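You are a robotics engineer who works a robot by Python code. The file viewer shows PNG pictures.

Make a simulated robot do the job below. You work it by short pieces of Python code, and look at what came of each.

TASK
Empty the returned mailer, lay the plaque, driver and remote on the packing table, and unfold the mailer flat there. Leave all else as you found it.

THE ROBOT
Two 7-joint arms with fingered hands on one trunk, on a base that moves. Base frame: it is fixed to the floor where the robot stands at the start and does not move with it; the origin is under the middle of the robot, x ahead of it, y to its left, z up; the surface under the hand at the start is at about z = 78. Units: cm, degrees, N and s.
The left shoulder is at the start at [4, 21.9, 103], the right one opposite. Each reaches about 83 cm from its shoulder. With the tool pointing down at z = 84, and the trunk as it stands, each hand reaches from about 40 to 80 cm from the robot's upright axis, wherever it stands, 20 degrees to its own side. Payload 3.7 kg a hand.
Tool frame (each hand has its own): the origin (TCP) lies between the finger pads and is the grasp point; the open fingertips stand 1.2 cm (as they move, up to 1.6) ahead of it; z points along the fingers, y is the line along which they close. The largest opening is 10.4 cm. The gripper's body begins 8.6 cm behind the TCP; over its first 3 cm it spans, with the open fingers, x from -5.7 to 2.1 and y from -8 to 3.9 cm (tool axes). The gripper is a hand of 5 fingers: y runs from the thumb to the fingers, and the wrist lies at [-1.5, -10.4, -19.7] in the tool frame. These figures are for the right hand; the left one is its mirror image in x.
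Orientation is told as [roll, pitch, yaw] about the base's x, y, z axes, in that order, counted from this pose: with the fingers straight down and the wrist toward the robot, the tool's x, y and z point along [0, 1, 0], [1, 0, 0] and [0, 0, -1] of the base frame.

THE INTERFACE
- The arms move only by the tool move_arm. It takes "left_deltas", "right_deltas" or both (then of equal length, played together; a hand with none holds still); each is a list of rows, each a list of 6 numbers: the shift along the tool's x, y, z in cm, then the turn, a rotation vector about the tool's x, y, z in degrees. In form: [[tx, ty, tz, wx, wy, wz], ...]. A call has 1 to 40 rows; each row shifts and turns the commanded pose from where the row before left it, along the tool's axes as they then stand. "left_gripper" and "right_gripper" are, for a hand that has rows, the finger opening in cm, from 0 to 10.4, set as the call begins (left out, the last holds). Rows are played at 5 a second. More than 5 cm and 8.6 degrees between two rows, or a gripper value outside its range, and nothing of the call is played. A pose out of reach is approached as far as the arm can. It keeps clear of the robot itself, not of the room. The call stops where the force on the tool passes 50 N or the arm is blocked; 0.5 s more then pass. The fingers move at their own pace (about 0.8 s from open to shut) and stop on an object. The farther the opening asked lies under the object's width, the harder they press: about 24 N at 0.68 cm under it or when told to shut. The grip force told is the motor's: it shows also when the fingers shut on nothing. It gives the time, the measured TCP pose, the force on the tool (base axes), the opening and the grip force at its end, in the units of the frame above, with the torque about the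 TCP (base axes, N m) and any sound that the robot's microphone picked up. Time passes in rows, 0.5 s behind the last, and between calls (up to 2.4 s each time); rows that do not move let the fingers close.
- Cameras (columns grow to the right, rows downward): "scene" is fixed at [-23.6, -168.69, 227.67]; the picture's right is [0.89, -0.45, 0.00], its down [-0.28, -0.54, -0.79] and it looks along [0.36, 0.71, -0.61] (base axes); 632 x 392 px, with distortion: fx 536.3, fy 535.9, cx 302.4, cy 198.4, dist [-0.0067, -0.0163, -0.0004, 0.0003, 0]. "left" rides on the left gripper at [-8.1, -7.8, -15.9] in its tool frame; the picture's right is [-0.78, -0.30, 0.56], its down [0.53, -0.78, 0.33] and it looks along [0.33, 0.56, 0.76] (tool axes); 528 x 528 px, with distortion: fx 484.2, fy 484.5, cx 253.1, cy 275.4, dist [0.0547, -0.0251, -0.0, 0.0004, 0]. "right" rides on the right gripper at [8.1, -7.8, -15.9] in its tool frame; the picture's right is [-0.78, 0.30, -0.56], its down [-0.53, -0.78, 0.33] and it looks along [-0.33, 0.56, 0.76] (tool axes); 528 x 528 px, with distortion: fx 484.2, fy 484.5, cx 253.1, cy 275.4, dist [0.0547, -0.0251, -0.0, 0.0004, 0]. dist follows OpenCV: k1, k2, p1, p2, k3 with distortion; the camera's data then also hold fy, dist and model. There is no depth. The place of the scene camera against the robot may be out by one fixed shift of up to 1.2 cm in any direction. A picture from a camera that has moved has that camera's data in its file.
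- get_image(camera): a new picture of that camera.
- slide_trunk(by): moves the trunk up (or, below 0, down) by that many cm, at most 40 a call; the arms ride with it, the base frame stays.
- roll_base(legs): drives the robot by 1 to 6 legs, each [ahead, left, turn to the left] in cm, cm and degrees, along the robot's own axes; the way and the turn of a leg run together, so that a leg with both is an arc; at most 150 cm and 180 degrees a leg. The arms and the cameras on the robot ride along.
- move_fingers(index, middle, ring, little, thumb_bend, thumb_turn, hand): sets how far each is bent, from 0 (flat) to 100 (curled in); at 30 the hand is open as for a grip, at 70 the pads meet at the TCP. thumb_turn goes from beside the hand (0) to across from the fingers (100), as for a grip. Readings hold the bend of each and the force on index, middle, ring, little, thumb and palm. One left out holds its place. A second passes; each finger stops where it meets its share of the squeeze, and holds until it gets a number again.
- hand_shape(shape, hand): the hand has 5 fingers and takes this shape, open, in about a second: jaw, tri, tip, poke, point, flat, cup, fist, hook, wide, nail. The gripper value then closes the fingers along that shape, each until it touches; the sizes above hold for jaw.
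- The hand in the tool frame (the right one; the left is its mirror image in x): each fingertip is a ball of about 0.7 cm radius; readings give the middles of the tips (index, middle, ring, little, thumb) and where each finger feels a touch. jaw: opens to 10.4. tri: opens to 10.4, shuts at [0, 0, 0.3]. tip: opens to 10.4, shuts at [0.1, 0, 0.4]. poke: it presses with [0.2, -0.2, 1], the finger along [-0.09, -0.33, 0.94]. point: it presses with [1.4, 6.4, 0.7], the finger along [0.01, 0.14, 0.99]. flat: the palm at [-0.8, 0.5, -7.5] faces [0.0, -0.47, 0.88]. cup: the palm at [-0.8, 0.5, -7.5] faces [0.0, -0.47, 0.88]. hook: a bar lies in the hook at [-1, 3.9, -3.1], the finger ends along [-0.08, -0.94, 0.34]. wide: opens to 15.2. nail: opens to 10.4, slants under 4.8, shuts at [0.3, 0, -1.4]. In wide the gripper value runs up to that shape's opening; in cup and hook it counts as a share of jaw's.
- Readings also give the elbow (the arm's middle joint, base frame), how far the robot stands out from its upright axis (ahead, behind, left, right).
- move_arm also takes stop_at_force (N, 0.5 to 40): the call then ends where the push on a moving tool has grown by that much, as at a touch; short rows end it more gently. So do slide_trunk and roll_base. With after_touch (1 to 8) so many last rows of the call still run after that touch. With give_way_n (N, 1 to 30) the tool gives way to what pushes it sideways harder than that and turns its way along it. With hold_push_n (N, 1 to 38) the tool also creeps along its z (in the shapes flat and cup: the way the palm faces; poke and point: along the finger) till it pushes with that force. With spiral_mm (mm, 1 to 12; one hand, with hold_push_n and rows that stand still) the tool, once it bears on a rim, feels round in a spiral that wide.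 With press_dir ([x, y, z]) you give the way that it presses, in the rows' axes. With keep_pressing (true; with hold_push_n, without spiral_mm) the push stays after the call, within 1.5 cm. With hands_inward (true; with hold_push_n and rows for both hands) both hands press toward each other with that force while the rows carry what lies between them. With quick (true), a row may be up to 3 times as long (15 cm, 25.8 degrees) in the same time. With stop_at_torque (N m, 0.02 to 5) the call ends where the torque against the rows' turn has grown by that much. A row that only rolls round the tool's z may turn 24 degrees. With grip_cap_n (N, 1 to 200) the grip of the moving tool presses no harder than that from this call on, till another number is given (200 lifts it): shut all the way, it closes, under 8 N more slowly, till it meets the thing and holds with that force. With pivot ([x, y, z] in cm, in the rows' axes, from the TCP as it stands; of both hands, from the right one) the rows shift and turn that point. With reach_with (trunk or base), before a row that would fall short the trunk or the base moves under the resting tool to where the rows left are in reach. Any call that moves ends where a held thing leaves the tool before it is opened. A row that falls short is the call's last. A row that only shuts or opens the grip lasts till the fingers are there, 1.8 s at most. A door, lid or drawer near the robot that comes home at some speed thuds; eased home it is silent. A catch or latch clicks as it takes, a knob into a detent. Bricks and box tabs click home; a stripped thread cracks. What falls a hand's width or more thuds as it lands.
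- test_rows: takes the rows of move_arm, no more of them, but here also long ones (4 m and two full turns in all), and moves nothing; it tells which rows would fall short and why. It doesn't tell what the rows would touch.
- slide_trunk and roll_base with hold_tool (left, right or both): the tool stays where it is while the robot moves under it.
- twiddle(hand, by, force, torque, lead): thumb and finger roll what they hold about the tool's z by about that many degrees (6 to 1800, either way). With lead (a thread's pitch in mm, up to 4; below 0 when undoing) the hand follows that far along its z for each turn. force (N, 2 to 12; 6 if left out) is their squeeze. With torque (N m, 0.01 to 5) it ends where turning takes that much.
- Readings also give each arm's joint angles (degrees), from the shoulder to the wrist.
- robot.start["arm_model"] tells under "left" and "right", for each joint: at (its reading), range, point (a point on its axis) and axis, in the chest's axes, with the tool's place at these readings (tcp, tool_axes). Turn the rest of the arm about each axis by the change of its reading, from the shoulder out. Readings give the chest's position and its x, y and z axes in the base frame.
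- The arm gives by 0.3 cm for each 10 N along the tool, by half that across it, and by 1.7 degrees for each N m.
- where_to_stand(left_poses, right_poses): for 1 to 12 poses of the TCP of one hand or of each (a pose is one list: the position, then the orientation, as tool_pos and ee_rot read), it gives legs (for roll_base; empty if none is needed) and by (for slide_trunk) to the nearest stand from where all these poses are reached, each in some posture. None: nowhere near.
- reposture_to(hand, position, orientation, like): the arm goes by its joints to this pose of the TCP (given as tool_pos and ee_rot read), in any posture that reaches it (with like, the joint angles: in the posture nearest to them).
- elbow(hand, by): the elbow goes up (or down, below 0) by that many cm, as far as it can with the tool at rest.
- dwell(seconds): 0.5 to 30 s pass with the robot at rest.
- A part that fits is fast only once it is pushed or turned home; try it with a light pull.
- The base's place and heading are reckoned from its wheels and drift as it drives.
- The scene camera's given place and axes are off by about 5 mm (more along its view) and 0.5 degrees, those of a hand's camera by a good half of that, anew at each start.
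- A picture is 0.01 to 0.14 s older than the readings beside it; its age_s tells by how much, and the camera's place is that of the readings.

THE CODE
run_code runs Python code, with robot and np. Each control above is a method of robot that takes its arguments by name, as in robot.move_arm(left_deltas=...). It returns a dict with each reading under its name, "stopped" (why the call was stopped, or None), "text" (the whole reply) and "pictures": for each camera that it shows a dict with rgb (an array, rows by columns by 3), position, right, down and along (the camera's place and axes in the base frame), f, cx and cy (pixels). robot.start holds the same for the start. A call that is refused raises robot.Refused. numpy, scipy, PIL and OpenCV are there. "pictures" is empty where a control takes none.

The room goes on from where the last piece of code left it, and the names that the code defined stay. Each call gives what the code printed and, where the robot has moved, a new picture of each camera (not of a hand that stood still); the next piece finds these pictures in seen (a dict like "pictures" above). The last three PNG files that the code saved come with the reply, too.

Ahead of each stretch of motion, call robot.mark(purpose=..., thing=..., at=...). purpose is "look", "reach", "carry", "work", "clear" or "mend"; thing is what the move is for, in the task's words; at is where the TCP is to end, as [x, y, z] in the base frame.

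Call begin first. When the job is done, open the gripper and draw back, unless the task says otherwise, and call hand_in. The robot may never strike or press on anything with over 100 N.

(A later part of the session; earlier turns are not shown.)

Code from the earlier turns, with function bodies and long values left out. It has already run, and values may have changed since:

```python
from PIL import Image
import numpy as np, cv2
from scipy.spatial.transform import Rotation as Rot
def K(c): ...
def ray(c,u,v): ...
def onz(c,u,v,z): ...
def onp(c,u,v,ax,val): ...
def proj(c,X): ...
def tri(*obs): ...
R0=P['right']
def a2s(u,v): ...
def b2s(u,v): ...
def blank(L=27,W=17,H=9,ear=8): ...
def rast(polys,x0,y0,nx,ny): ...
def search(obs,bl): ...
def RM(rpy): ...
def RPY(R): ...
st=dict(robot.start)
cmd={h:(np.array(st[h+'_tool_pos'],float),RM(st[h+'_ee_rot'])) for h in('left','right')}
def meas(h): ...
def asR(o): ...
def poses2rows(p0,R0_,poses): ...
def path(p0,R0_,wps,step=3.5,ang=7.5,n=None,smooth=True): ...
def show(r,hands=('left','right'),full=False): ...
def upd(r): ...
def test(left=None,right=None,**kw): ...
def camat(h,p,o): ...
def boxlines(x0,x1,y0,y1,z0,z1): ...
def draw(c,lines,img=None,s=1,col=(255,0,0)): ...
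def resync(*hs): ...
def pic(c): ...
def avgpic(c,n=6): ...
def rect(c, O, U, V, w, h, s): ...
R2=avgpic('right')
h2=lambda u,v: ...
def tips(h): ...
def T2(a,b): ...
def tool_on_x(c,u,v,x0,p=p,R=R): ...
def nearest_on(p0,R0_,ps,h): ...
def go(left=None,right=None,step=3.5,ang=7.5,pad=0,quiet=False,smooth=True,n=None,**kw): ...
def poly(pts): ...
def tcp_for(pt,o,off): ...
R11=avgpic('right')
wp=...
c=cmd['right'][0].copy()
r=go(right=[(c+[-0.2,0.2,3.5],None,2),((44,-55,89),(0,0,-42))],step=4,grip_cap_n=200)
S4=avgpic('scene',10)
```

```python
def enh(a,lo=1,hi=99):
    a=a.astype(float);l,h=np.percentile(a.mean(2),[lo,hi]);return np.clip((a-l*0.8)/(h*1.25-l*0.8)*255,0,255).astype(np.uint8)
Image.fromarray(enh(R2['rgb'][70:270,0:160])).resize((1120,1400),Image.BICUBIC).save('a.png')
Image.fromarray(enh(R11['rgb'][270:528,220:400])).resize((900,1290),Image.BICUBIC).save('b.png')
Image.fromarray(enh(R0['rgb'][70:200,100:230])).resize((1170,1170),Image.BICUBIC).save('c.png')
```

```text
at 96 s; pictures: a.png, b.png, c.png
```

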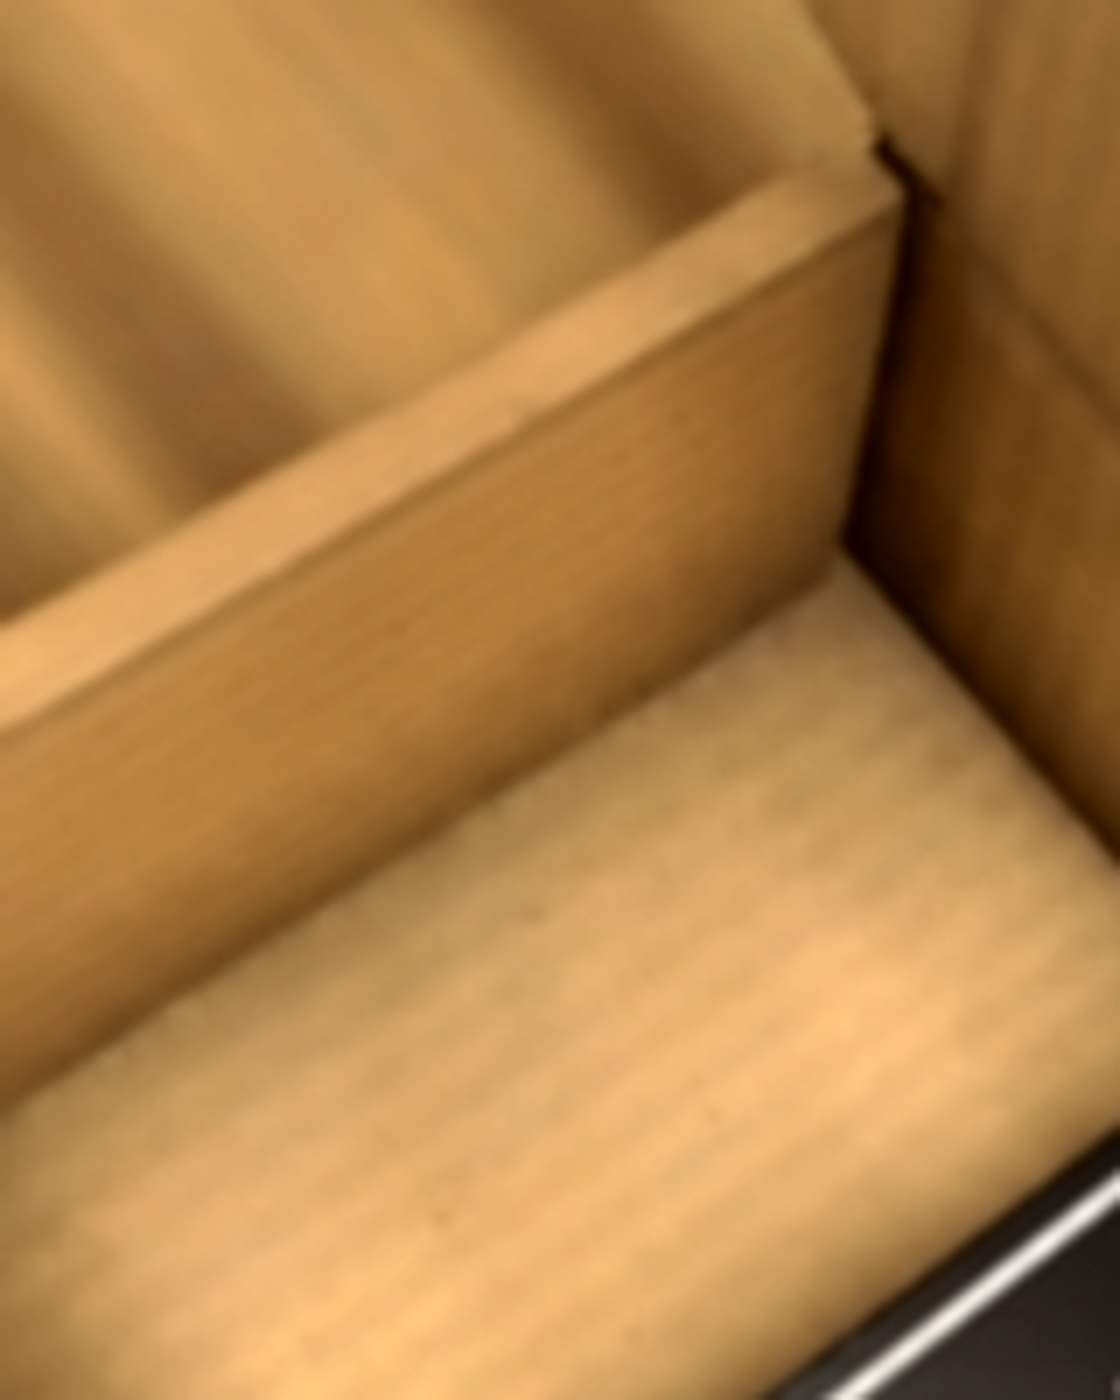

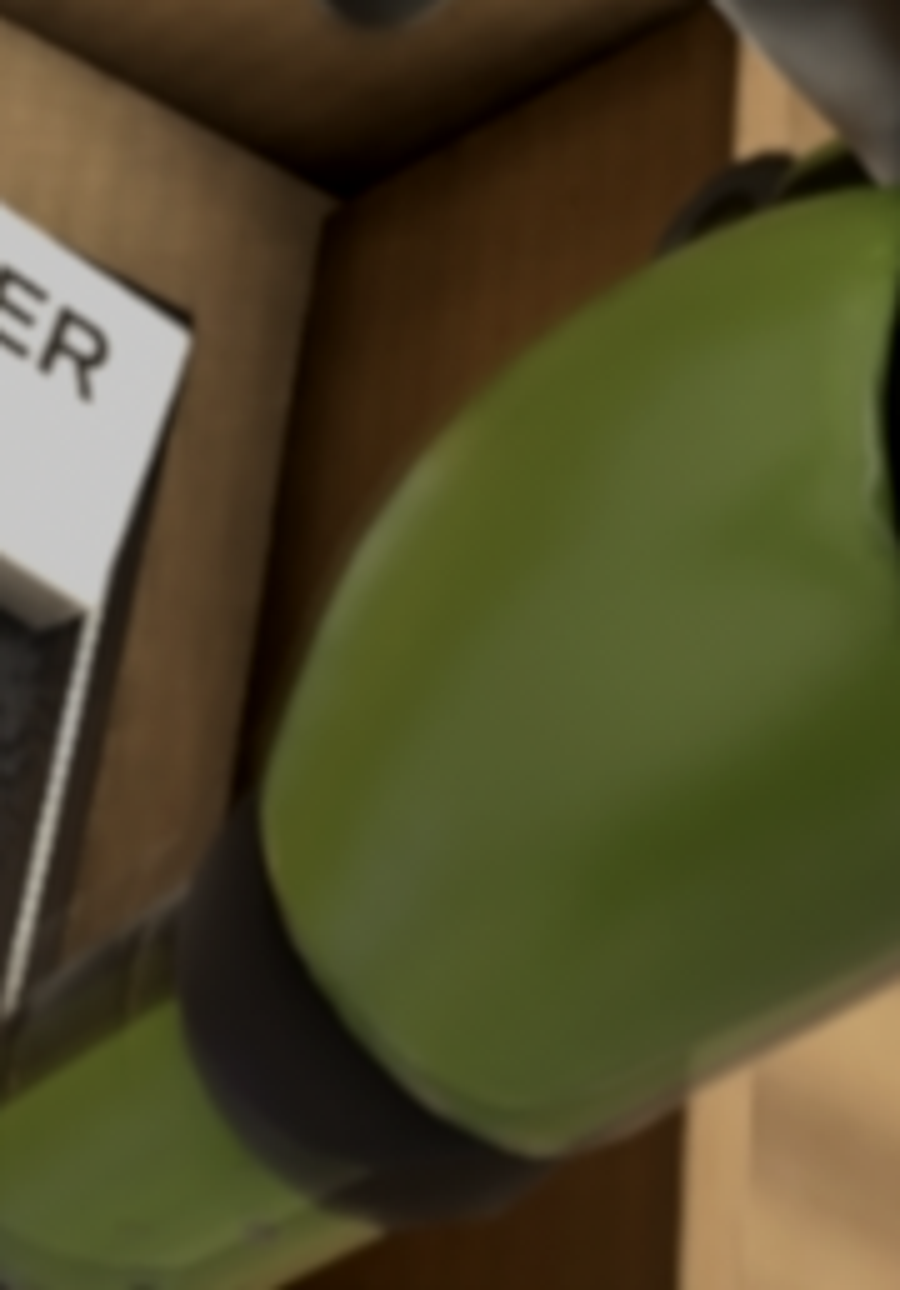

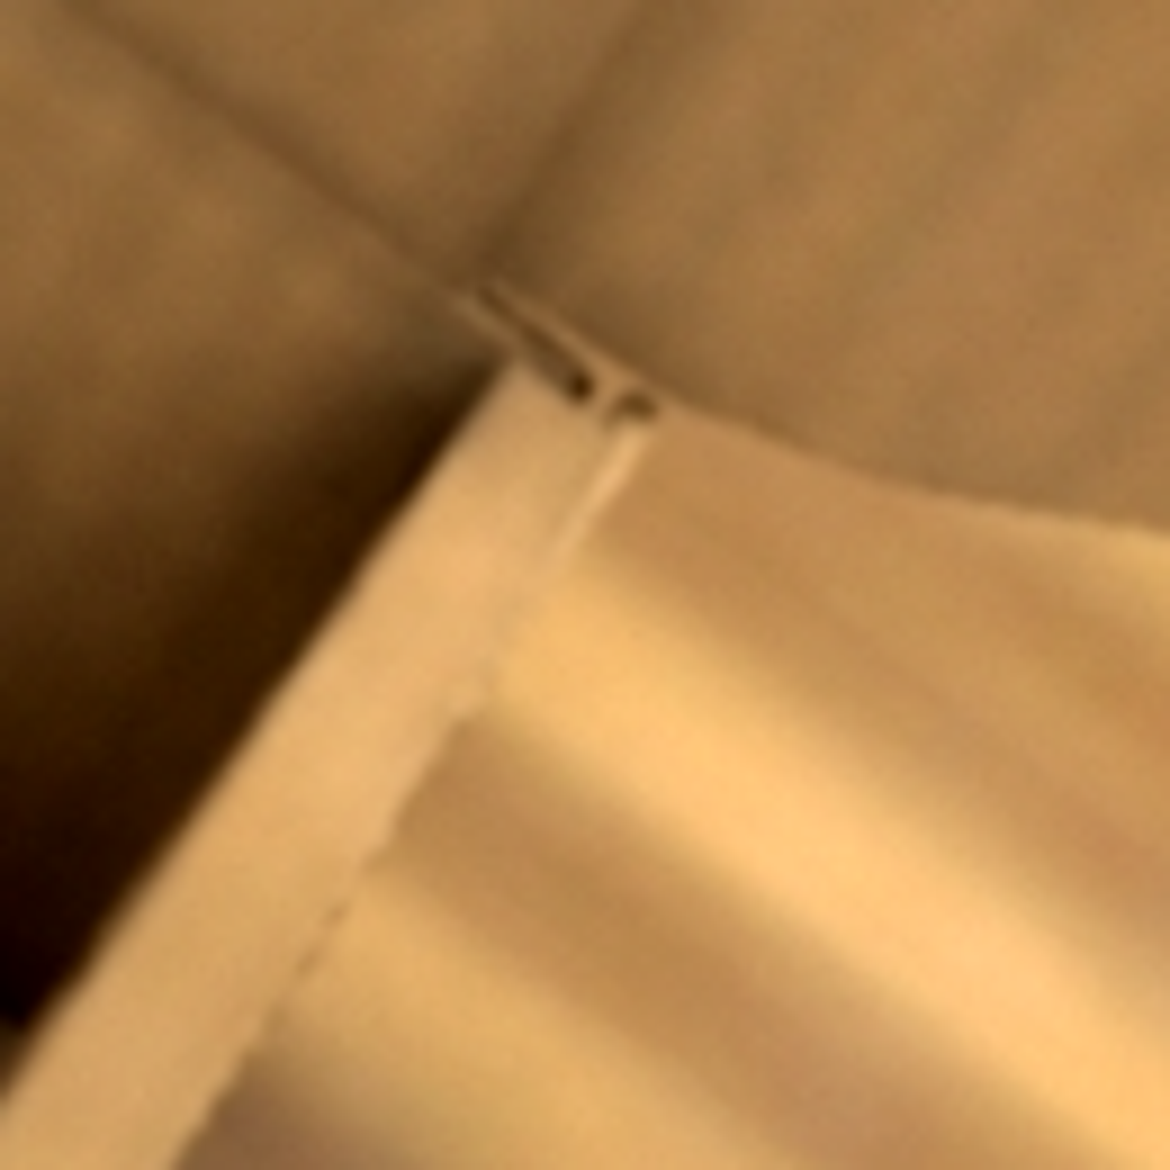

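```python
AM=robot.start['arm_model']
def fk(h,q,chest=None):
    m=AM[h];T=np.eye(4);pts=[];axs=[]
    for i in range(7):
        a=np.array(m['axis'][i],float);a/=np.linalg.norm(a);p=np.array(m['point'][i],float)
        pts.append(T[:3,:3]@p+T[:3,3]);axs.append(T[:3,:3]@a)
        Rr=Rot.from_rotvec(a*np.radians(q[i]-m['at'][i])).as_matrix();A=np.eye(4);A[:3,:3]=Rr;A[:3,3]=p-Rr@p;T=T@A
    tcp=T[:3,:3]@np.array(m['tcp'])+T[:3,3];Rt=T[:3,:3]@np.array(m['tool_axes']).T
    cp,cR=chest if chest else (np.array(st['chest position']),np.array(st['chest axes']).T)
    return cR@tcp+cp,cR@Rt,np.array(pts)@cR.T+cp,np.array(axs)@cR.T
def iksim(h,poses,q=None,chest=None):
    q=np.array(st[h+'_joint angles'] if q is None else q,float);rg=np.array(AM[h]['range']);out=[]
    for p,R in poses:
        for it in range(25):
            t,Rt,pts,axs=fk(h,q,chest)
            e=np.r_[(p-t)/30,Rot.from_matrix(R@Rt.T).as_rotvec()]
            if np.linalg.norm(e)<1e-3:break
            J=np.vstack([np.cross(axs,t-pts).T/30,axs.T]);w=np.ones(7)
            for k in range(2):
                Jw=J*w;dq=np.degrees(w*(Jw.T@np.linalg.solve(Jw@Jw.T+1e-4*np.eye(6),e)))
                bad=((q+dq<rg[:,0])|(q+dq>rg[:,1]))
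                if not bad.any():break
                w[bad]=0
            q=np.clip(q+np.clip(dq,-8,8),rg[:,0],rg[:,1])
        out.append((q.copy(),pts[3].copy(),np.linalg.norm(e)))
    return out
for h in('left','right'):
    t,Rt,pts,axs=fk(h,st[h+'_joint angles']);print(h,t,st[h+'_tool_pos'],pts[3],st[h+'_elbow'])
ch=(np.array(st['chest position'])+[-4,-11,0],np.array(st['chest axes']).T)
for h,wp in(('left',[((46,20,99),(0,0,-45)),((48.4,12.4,92),(0,0,-87)),((48.4,12.4,86),None)]),('right',[((46,-25,93),(0,0,45)),((49.9,-13.8,92),(0,0,93)),((49.9,-13.8,86),None)])):
    q=st[h+'_joint angles']
    for f in np.linspace(0,1,6): q=iksim(h,[cmd[h]],q,(np.array(st['chest position'])+f*np.array([-4,-11,0]),ch[1]))[-1][0]
    o=iksim(h,path(*cmd[h],wp),q,ch)
    for a in o[::4]+[o[-1]]: print(h,*a)
```

```text
left [ 51.74  28.11 102.34] [51.87, 28.07, 102.23] [25.87 31.41 97.18] [25.91, 31.57, 97.01]
right [ 43.89 -54.96  89.32] [43.98, -55.03, 89.19] [  6.94 -53.59 116.53] [6.91, -53.47, 116.45]
left [  45.     26.26    9.46   93.09   29.43 -105.67  -11.76] [21.48 25.19 99.64] 7.053789562499543e-06
left [  40.49   25.45   10.58   96.87   46.27 -110.78  -28.97] [20.06 24.83 97.87] 6.32531286433194e-06
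left [  41.31   23.14    4.24   88.16   56.72 -111.83  -49.8 ] [20.78 23.47 97.71] 9.405556180159967e-06
left [  43.67   20.03   -5.02   72.53   59.59 -109.29  -72.87] [22.13 21.57 98.03] 6.4528000439402325e-06
left [  41.36   19.71   -5.57   70.1    58.52 -105.71  -76.19] [21.34 21.38 97.11] 1.4208421688551889e-05
right [ 46.15  71.14 -54.92 108.95  39.97 -75.29  74.  ] [  9.38 -62.46 110.8 ] 1.2997168084571627e-05
right [ 49.64  66.51 -56.52 114.41  45.67 -68.23  53.17] [ 11.59 -61.4  109.81] 1.757119085635913e-05
right [ 55.75  56.75 -59.21 112.12  57.36 -64.25  27.43] [ 16.21 -58.56 108.41] 1.3364908718658577e-05
right [ 62.32  43.16 -62.5  100.47  73.82 -63.85  -3.71] [ 22.07 -53.37 107.67] 4.835995809330859e-05
right [ 67.53  26.36 -64.23  77.14  90.54 -71.05 -41.48] [ 27.41 -45.44 107.8 ] 8.625251712947004e-05
right [ 64.45  18.46 -65.91  63.23  92.53 -70.87 -58.7 ] [ 28.1  -41.28 105.68] 1.8570122111751124e-05
at 96 s; pictures: none, as the robot has not moved
```

```python
robot.mark(purpose='reach',thing='side walls of the mailer',at=[49.9,-13.8,86])
r=robot.roll_base(legs=[[-4,-11,0]],hold_tool='both');upd(r);resync();show(r);print(r['robot x, y, heading'],r['chest position'])
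wl=[((45.5,22,99),(0,0,-45)),((48.4,12.4,91),(0,0,-86.6))];wr=[((45,-27,93),(0,0,40)),((49.9,-13.8,91),(0,0,93.4))]
t=test(left=wl,right=wr)
```

```text
t 98.7 stopped None
left pos [51.88, 28.0, 102.23] rot [0.0, 0.0, 0.0] F [-0.1, 0.2, -0.5] T [0.0, -0.02, -0.01] open 10.35 grip 0.1 ff [0.0, 0.0, 0.0, 0.0, 0.0, 0.0]
   q [46.5, 26.5, 8.5, 91.7, 25.2, -104.7, -7.0] elbow [21.79, 25.2, 100.2]
right pos [43.81, -55.23, 89.25] rot [0.3, -0.1, -42.1] F [0.0, 0.6, -0.5] T [0.01, 0.01, 0.05] open 12.43 grip 0.0 ff [0.1, 0.0, 0.0, 0.1, 0.0, 0.0]
   q [46.5, 72.4, -55.7, 106.9, 39.7, -76.4, 79.0] elbow [8.88, -62.6, 111.51]
[-3.69, -11.26, -0.2] [-3.83, -11.13, 118.36]
19 rows: every row is in reach
left fingertips at the last pose, as now bent (base frame): [[48.0, 6.6, 90.7], [49.7, 6.6, 90.6], [51.4, 6.6, 91.0], [52.9, 7.0, 92.9], [47.9, 18.3, 90.8]]
right fingertips at the last pose, as now bent (base frame): [[49.0, -7.1, 91.1], [50.7, -7.0, 91.0], [52.4, -6.9, 91.4], [53.9, -7.3, 93.3], [50.4, -20.8, 91.3]]
at 99 s; pictures: scene
```

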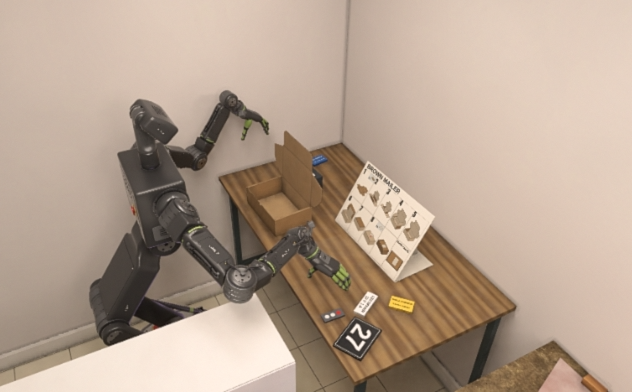

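```python
r=go(left=wl,right=wr,left_gripper=4.0,right_gripper=4.0)
def both(name='a.png',n=6):
    global Lc,Rc,Sc
    Lc=avgpic('left',n);Rc=avgpic('right',n);Sc=avgpic('scene',n)
    Image.fromarray(np.hstack([Lc['rgb'],Rc['rgb']])).resize((1848,924),Image.BICUBIC).save(name)
both();L20,R20=Lc,Rc
print(tips('left'),tips('right'))
```

```text
t 103.5 stopped None
left pos [48.14, 12.27, 91.08] rot [-0.2, -0.1, -86.5] F [0.4, -0.4, 0.6] T [0.01, 0.0, -0.01] open 3.87 grip 0.1 ff [0.1, 0.0, 0.0, 0.1, 0.0, 0.1]
   q [46.1, 28.9, -17.4, 75.3, 73.2, -102.6, -66.0] elbow [21.7, 25.23, 100.2]
right pos [50.12, -13.88, 90.84] rot [-0.1, 0.5, 93.3] F [-0.2, 0.3, 0.2] T [0.04, 0.05, 0.01] open 3.78 grip 0.0 ff [0.1, 0.0, 0.0, 0.0, 0.0, 0.1]
   q [68.2, 19.3, -64.2, 66.6, 92.9, -75.0, -54.6] elbow [28.42, -41.76, 108.14]
    left joints allow a turn about the tool's z of: [110.0, -170.0] | right joints allow a turn about the tool's z of: [200.0, -40.0]
[[47.7   9.6  90.72]
 [49.39  9.62 90.7 ]
 [51.03  9.63 91.17]
 [52.46  9.57 92.33]
 [47.99 15.   90.79]] [[ 49.32 -11.23  90.44]
 [ 51.04 -11.09  90.42]
 [ 52.75 -10.92  90.83]
 [ 54.18 -10.64  92.01]
 [ 50.29 -16.63  90.55]]
at 104 s; pictures: scene, right, left, a.png
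```

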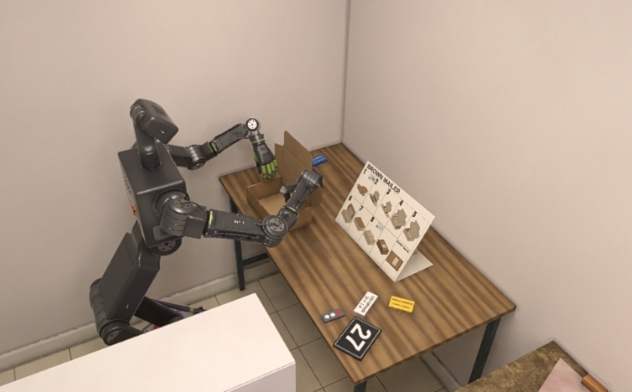

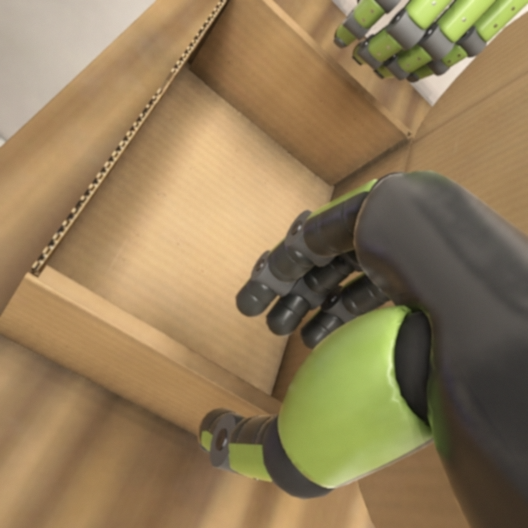

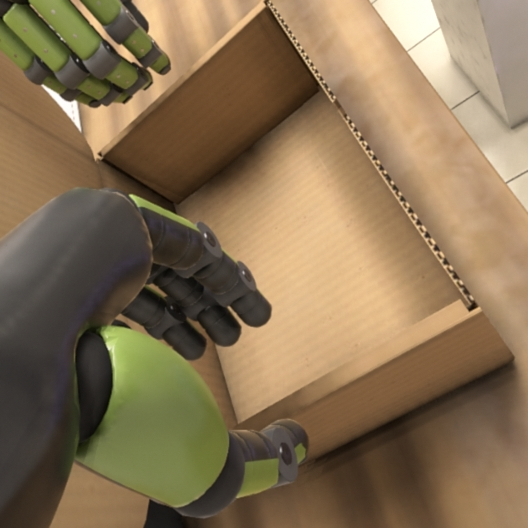

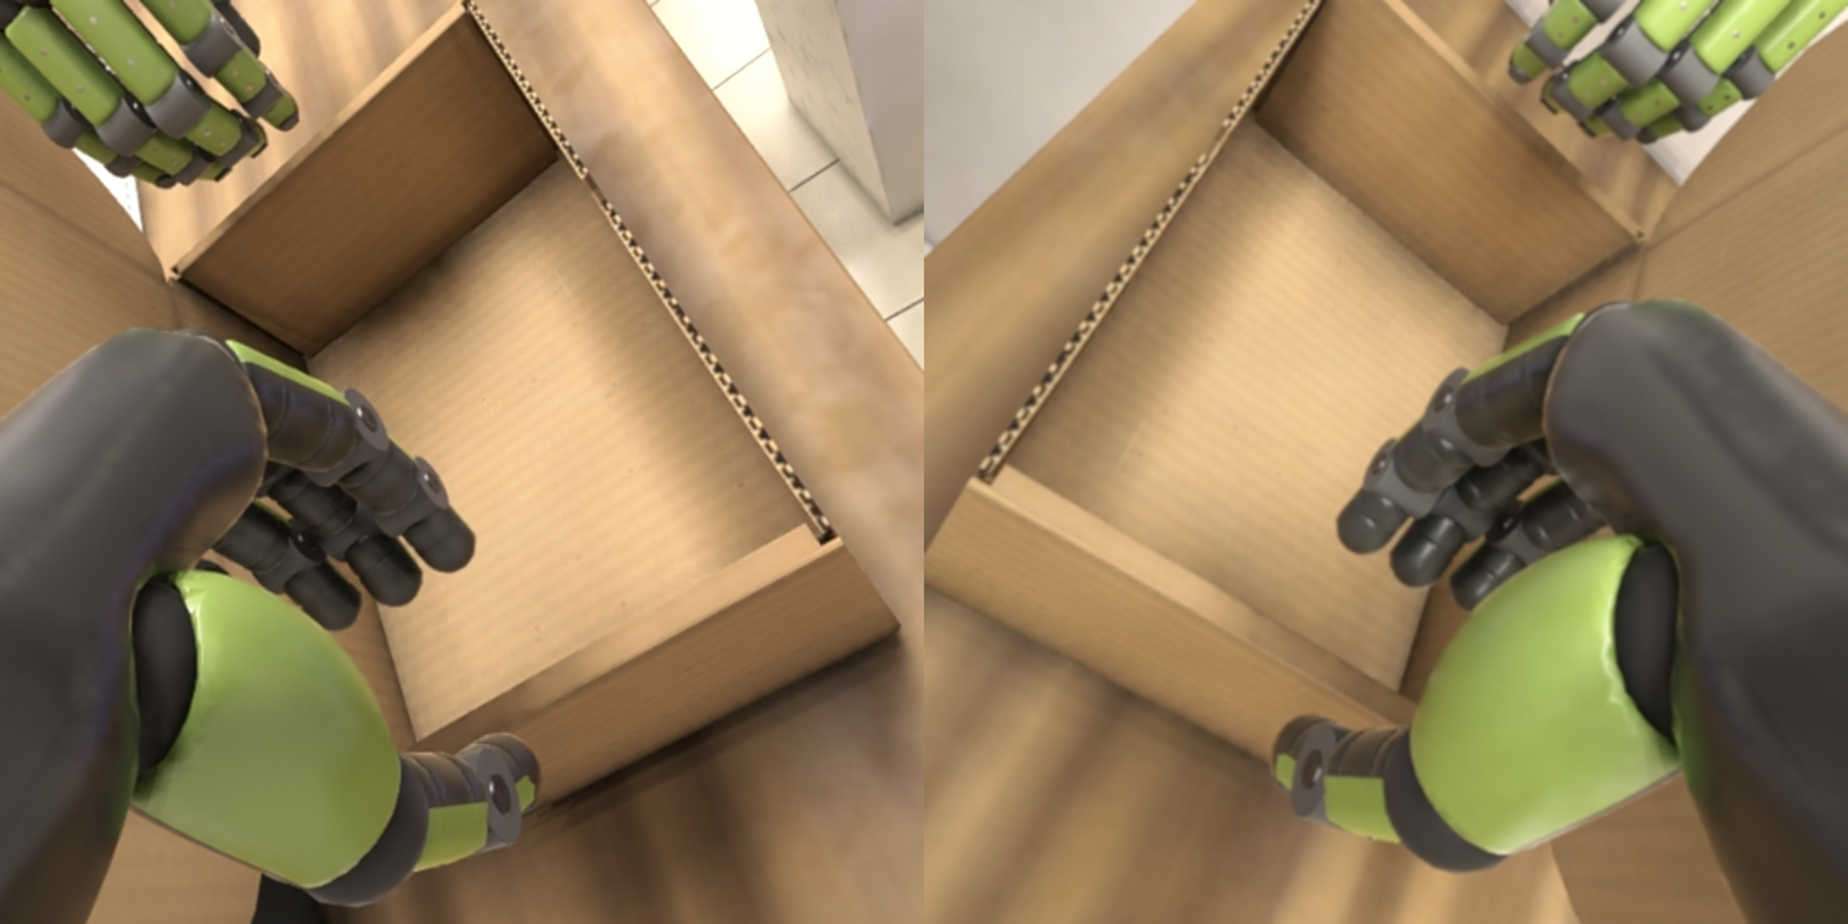

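```python
l=lambda u,v:((u+.5)/1.75-.5,(v+.5)/1.75-.5)
rr=lambda u,v:((u-924+.5)/1.75-.5,(v+.5)/1.75-.5)
print('RF inner top',tri((Lc,*l(466,14)),(Rc,*rr(1009,464))))
for z in (87.1,87.4):
  print(z,'R wall',[onz(Rc,*rr(*q),z) for q in[(972,479),(1009,464),(1400,690),(1280,690)]],[onz(Lc,*l(*q),z) for q in[(183,277),(466,14)]])
  print(z,'L wall',[onz(Lc,*l(*q),z) for q in[(843,541),(806,524),(415,742)]],[onz(Rc,*rr(*q),z) for q in[(1632,243)]])
print('floor',onz(Lc,*l(312,356),78.25),onz(Rc,*rr(1508,326),78.25),onz(Rc,*rr(1254,112),78.25),onz(Lc,*l(900,630),78))
Image.fromarray(np.hstack([Lc['rgb'][270:340,440:510],Rc['rgb'][235:305,5:75]])).resize((1680,840),Image.BICUBIC).save('a.png')
Image.fromarray(np.hstack([enh(Lc['rgb'][70:220,80:340]),enh(Rc['rgb'][50:200,170:430])])).resize((1820,525),Image.BICUBIC).save('b.png')
```

```text
RF inner top (array([ 42.09, -13.13,  86.96]), [0.19, 0.19])
87.1 R wall [array([ 41.49, -14.  ,  87.1 ]), array([ 41.9 , -13.21,  87.1 ]), array([ 53.83, -12.41,  87.1 ]), array([ 50.49, -14.31,  87.1 ])] [array([ 58.69, -11.73,  87.1 ]), array([ 42.25, -12.89,  87.1 ])]
87.1 L wall [array([40.13, 12.7 , 87.1 ]), array([40.62, 11.97, 87.1 ]), array([52.31, 12.64, 87.1 ])] [array([57.27, 12.84, 87.1 ])]
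87.4 R wall [array([ 41.5 , -14.12,  87.4 ]), array([ 41.91, -13.34,  87.4 ]), array([ 53.65, -12.56,  87.4 ]), array([ 50.37, -14.43,  87.4 ])] [array([ 58.41, -11.25,  87.4 ]), array([ 42.21, -12.4 ,  87.4 ])]
87.4 L wall [array([40.13, 12.8 , 87.4 ]), array([40.61, 12.09, 87.4 ]), array([52.12, 12.75, 87.4 ])] [array([57.05, 12.31, 87.4 ])]
floor [ 58.7  -12.28  78.25] [57.51 13.6  78.25] [40.52 12.72 78.25] [40.3  12.73 78.  ]
at 104 s; pictures: a.png, b.png
```

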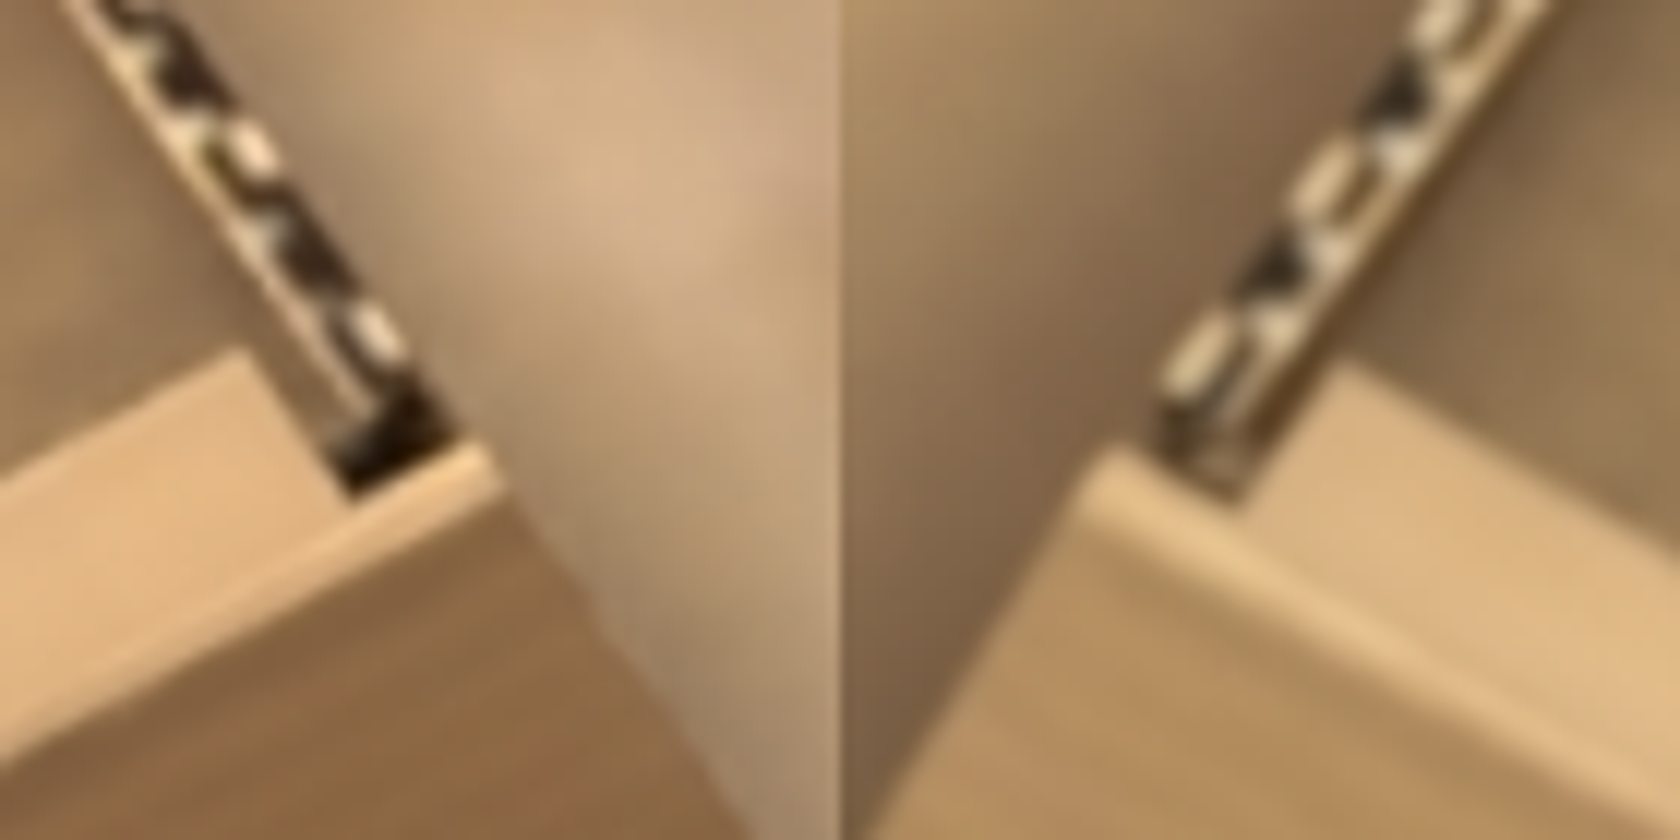

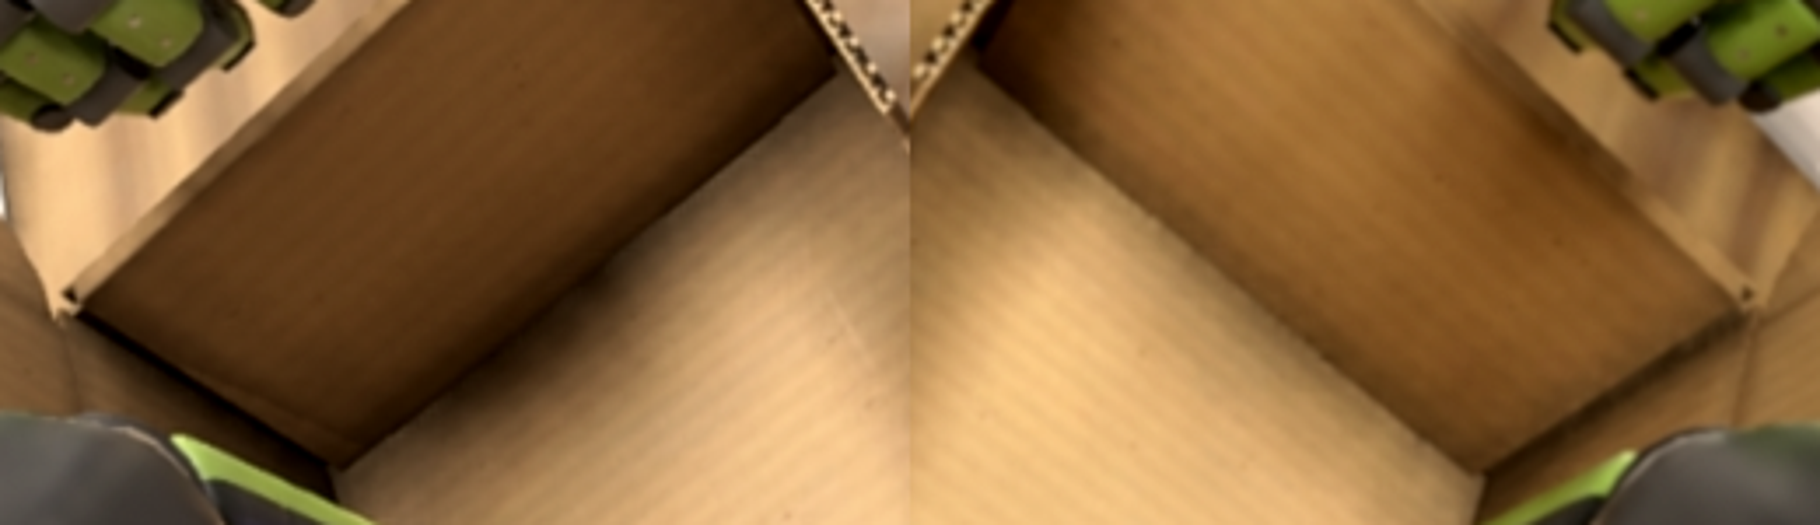

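```python
r=go(left=[((48.6,12.9,86.3),None)],right=[((49.7,-13.0,86.45),None)],step=2,quiet=True)
r=go(left=[(cmd['left'][0],None)],right=[(cmd['right'][0],None)],left_gripper=0,right_gripper=0,grip_cap_n=12,pad=4)
robot.mark(purpose='work',thing='side walls of the mailer',at=[49.8,-14.5,86.4])
ey=np.array([-np.sin(np.radians(3.4)),np.cos(np.radians(3.4)),0]);ex=np.array([ey[1],-ey[0],0]);ez=np.array([0,0,1.])
r=go(left=[(cmd['left'][0]+1.0*ey,None)],right=[(cmd['right'][0]-1.0*ey,None)],step=0.1,stop_at_force=9)
both()
```

```text
t 107.3 stopped None
left pos [48.4, 12.9, 86.22] rot [-0.2, -0.1, -86.8] F [0.4, -3.0, 0.4] T [0.0, 0.01, -0.07] open 0.3 grip 12.1 ff [8.0, 2.6, 1.6, 1.3, 10.6, 0.0]
   q [43.0, 28.4, -18.3, 70.9, 71.7, -98.1, -72.0] elbow [20.69, 25.35, 99.25]
right pos [49.86, -12.97, 86.21] rot [-0.2, 0.3, 93.6] F [-0.8, 2.3, -0.7] T [0.03, -0.07, 0.16] open 0.44 grip 12.0 ff [6.9, 2.8, 3.0, 2.2, 11.7, 0.0]
   q [64.2, 17.3, -65.0, 63.6, 90.8, -71.5, -58.1] elbow [27.98, -40.8, 105.62]
    left_touch: [[-0.65, 0.44, 0.56], [1.06, 0.39, 0.36], [2.72, 0.3, 0.0], [4.28, 0.22, -0.82], [0.03, -0.59, 0.31]] | right_touch: [[0.64, 0.41, 0.37], [-1.1, 0.37, 0.38], [-2.62, 0.42, 0.12], [-4.25, 0.16, -0.93], [0.01, -0.7, 0.23]] | left joints allow a turn about the tool's z of: [100.0, -190.0] | right joints allow a turn about the tool's z of: [200.0, -40.0]
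t 109.2 stopped stopped in row 7 (right hand): the force on the tool changed by as much as was asked; the commanded pose now lies on the row's line, as far along as the tool got
left pos [48.47, 12.9, 86.21] rot [0.1, -0.6, -87.6] F [0.8, -2.8, -0.1] T [-0.03, -0.02, -0.14] open 0.33 grip 11.8 ff [7.4, 2.8, 1.8, 2.5, 11.3, 0.1]
   q [43.1, 28.4, -18.2, 70.3, 72.1, -98.3, -73.1] elbow [20.47, 25.42, 99.26]
right pos [49.83, -13.19, 86.38] rot [-0.4, 0.0, 93.7] F [0.0, 3.0, -0.6] T [0.02, -0.05, 0.14] open 0.41 grip 11.7 ff [7.7, 2.8, 2.8, 2.2, 11.5, 0.0]
   q [64.0, 17.7, -64.6, 64.1, 91.0, -71.6, -58.3] elbow [27.93, -41.07, 105.55]
    left_touch: [[-0.65, 0.5, 0.52], [1.05, 0.48, 0.38], [2.75, 0.42, 0.07], [4.5, 0.25, -0.68], [0.03, -0.56, 0.32]] | right_touch: [[0.69, 0.51, 0.39], [-1.13, 0.45, 0.38], [-2.66, 0.38, 0.12], [-4.27, 0.28, -0.78], [-0.05, -0.55, 0.31]] | left joints allow a turn about the tool's z of: [100.0, -190.0] | right joints allow a turn about the tool's z of: [200.0, -40.0] | stopped in row 7 (right hand): the force on the tool changed by as much as was asked; the commanded pose now lies on the row's line, as far along as the tool got
at 109 s; pictures: scene, right, left, a.png
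```

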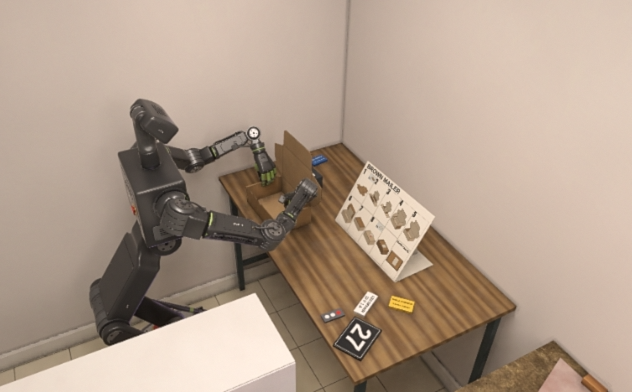

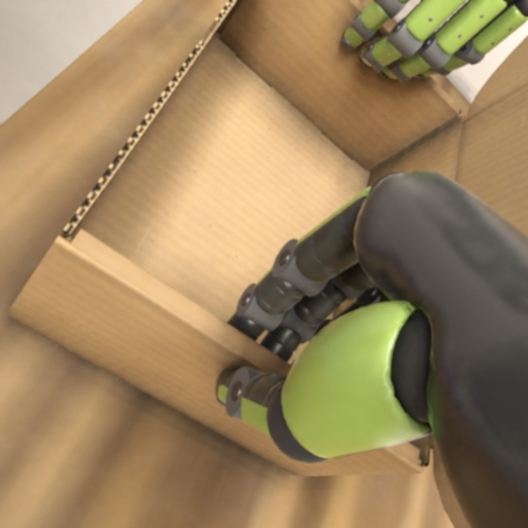

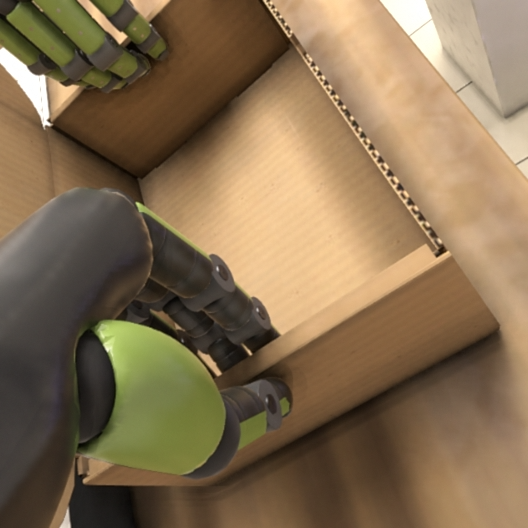

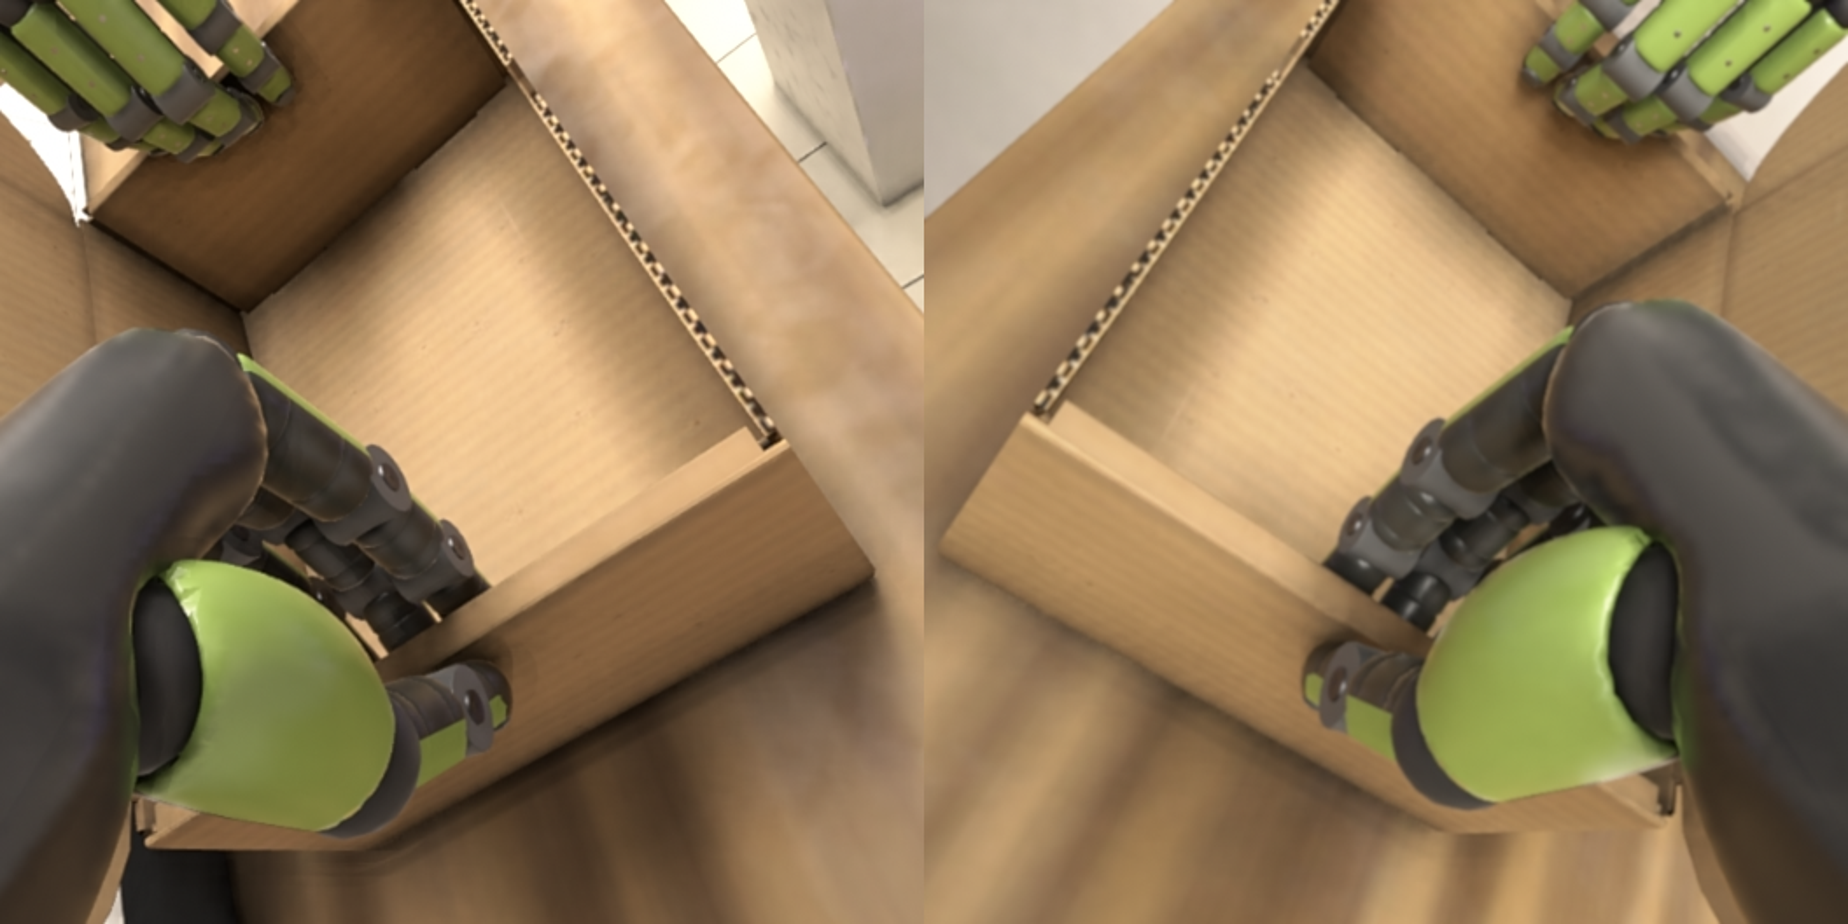

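```python
Lc=avgpic('left',12);Rc=avgpic('right',12)
def crop(c,box,s,e=True):
    a=c['rgb'][box[1]:box[3],box[0]:box[2]]
    return Image.fromarray(enh(a) if e else a).resize((int(a.shape[1]*s),int(a.shape[0]*s)),Image.BICUBIC)
crop(Lc,(120,30,310,195),7).save('a.png');crop(Rc,(200,20,390,185),7).save('b.png')
print([onz(Lc,*l(*q),78.25) for q in[(275,294),(327,248),(415,170),(477,116)]])
```

```text
[array([ 56.87, -12.02,  78.25]), array([ 53.33, -12.24,  78.25]), array([ 47.76, -12.57,  78.25]), array([ 44.16, -12.72,  78.25])]
at 109 s; pictures: a.png, b.png
```

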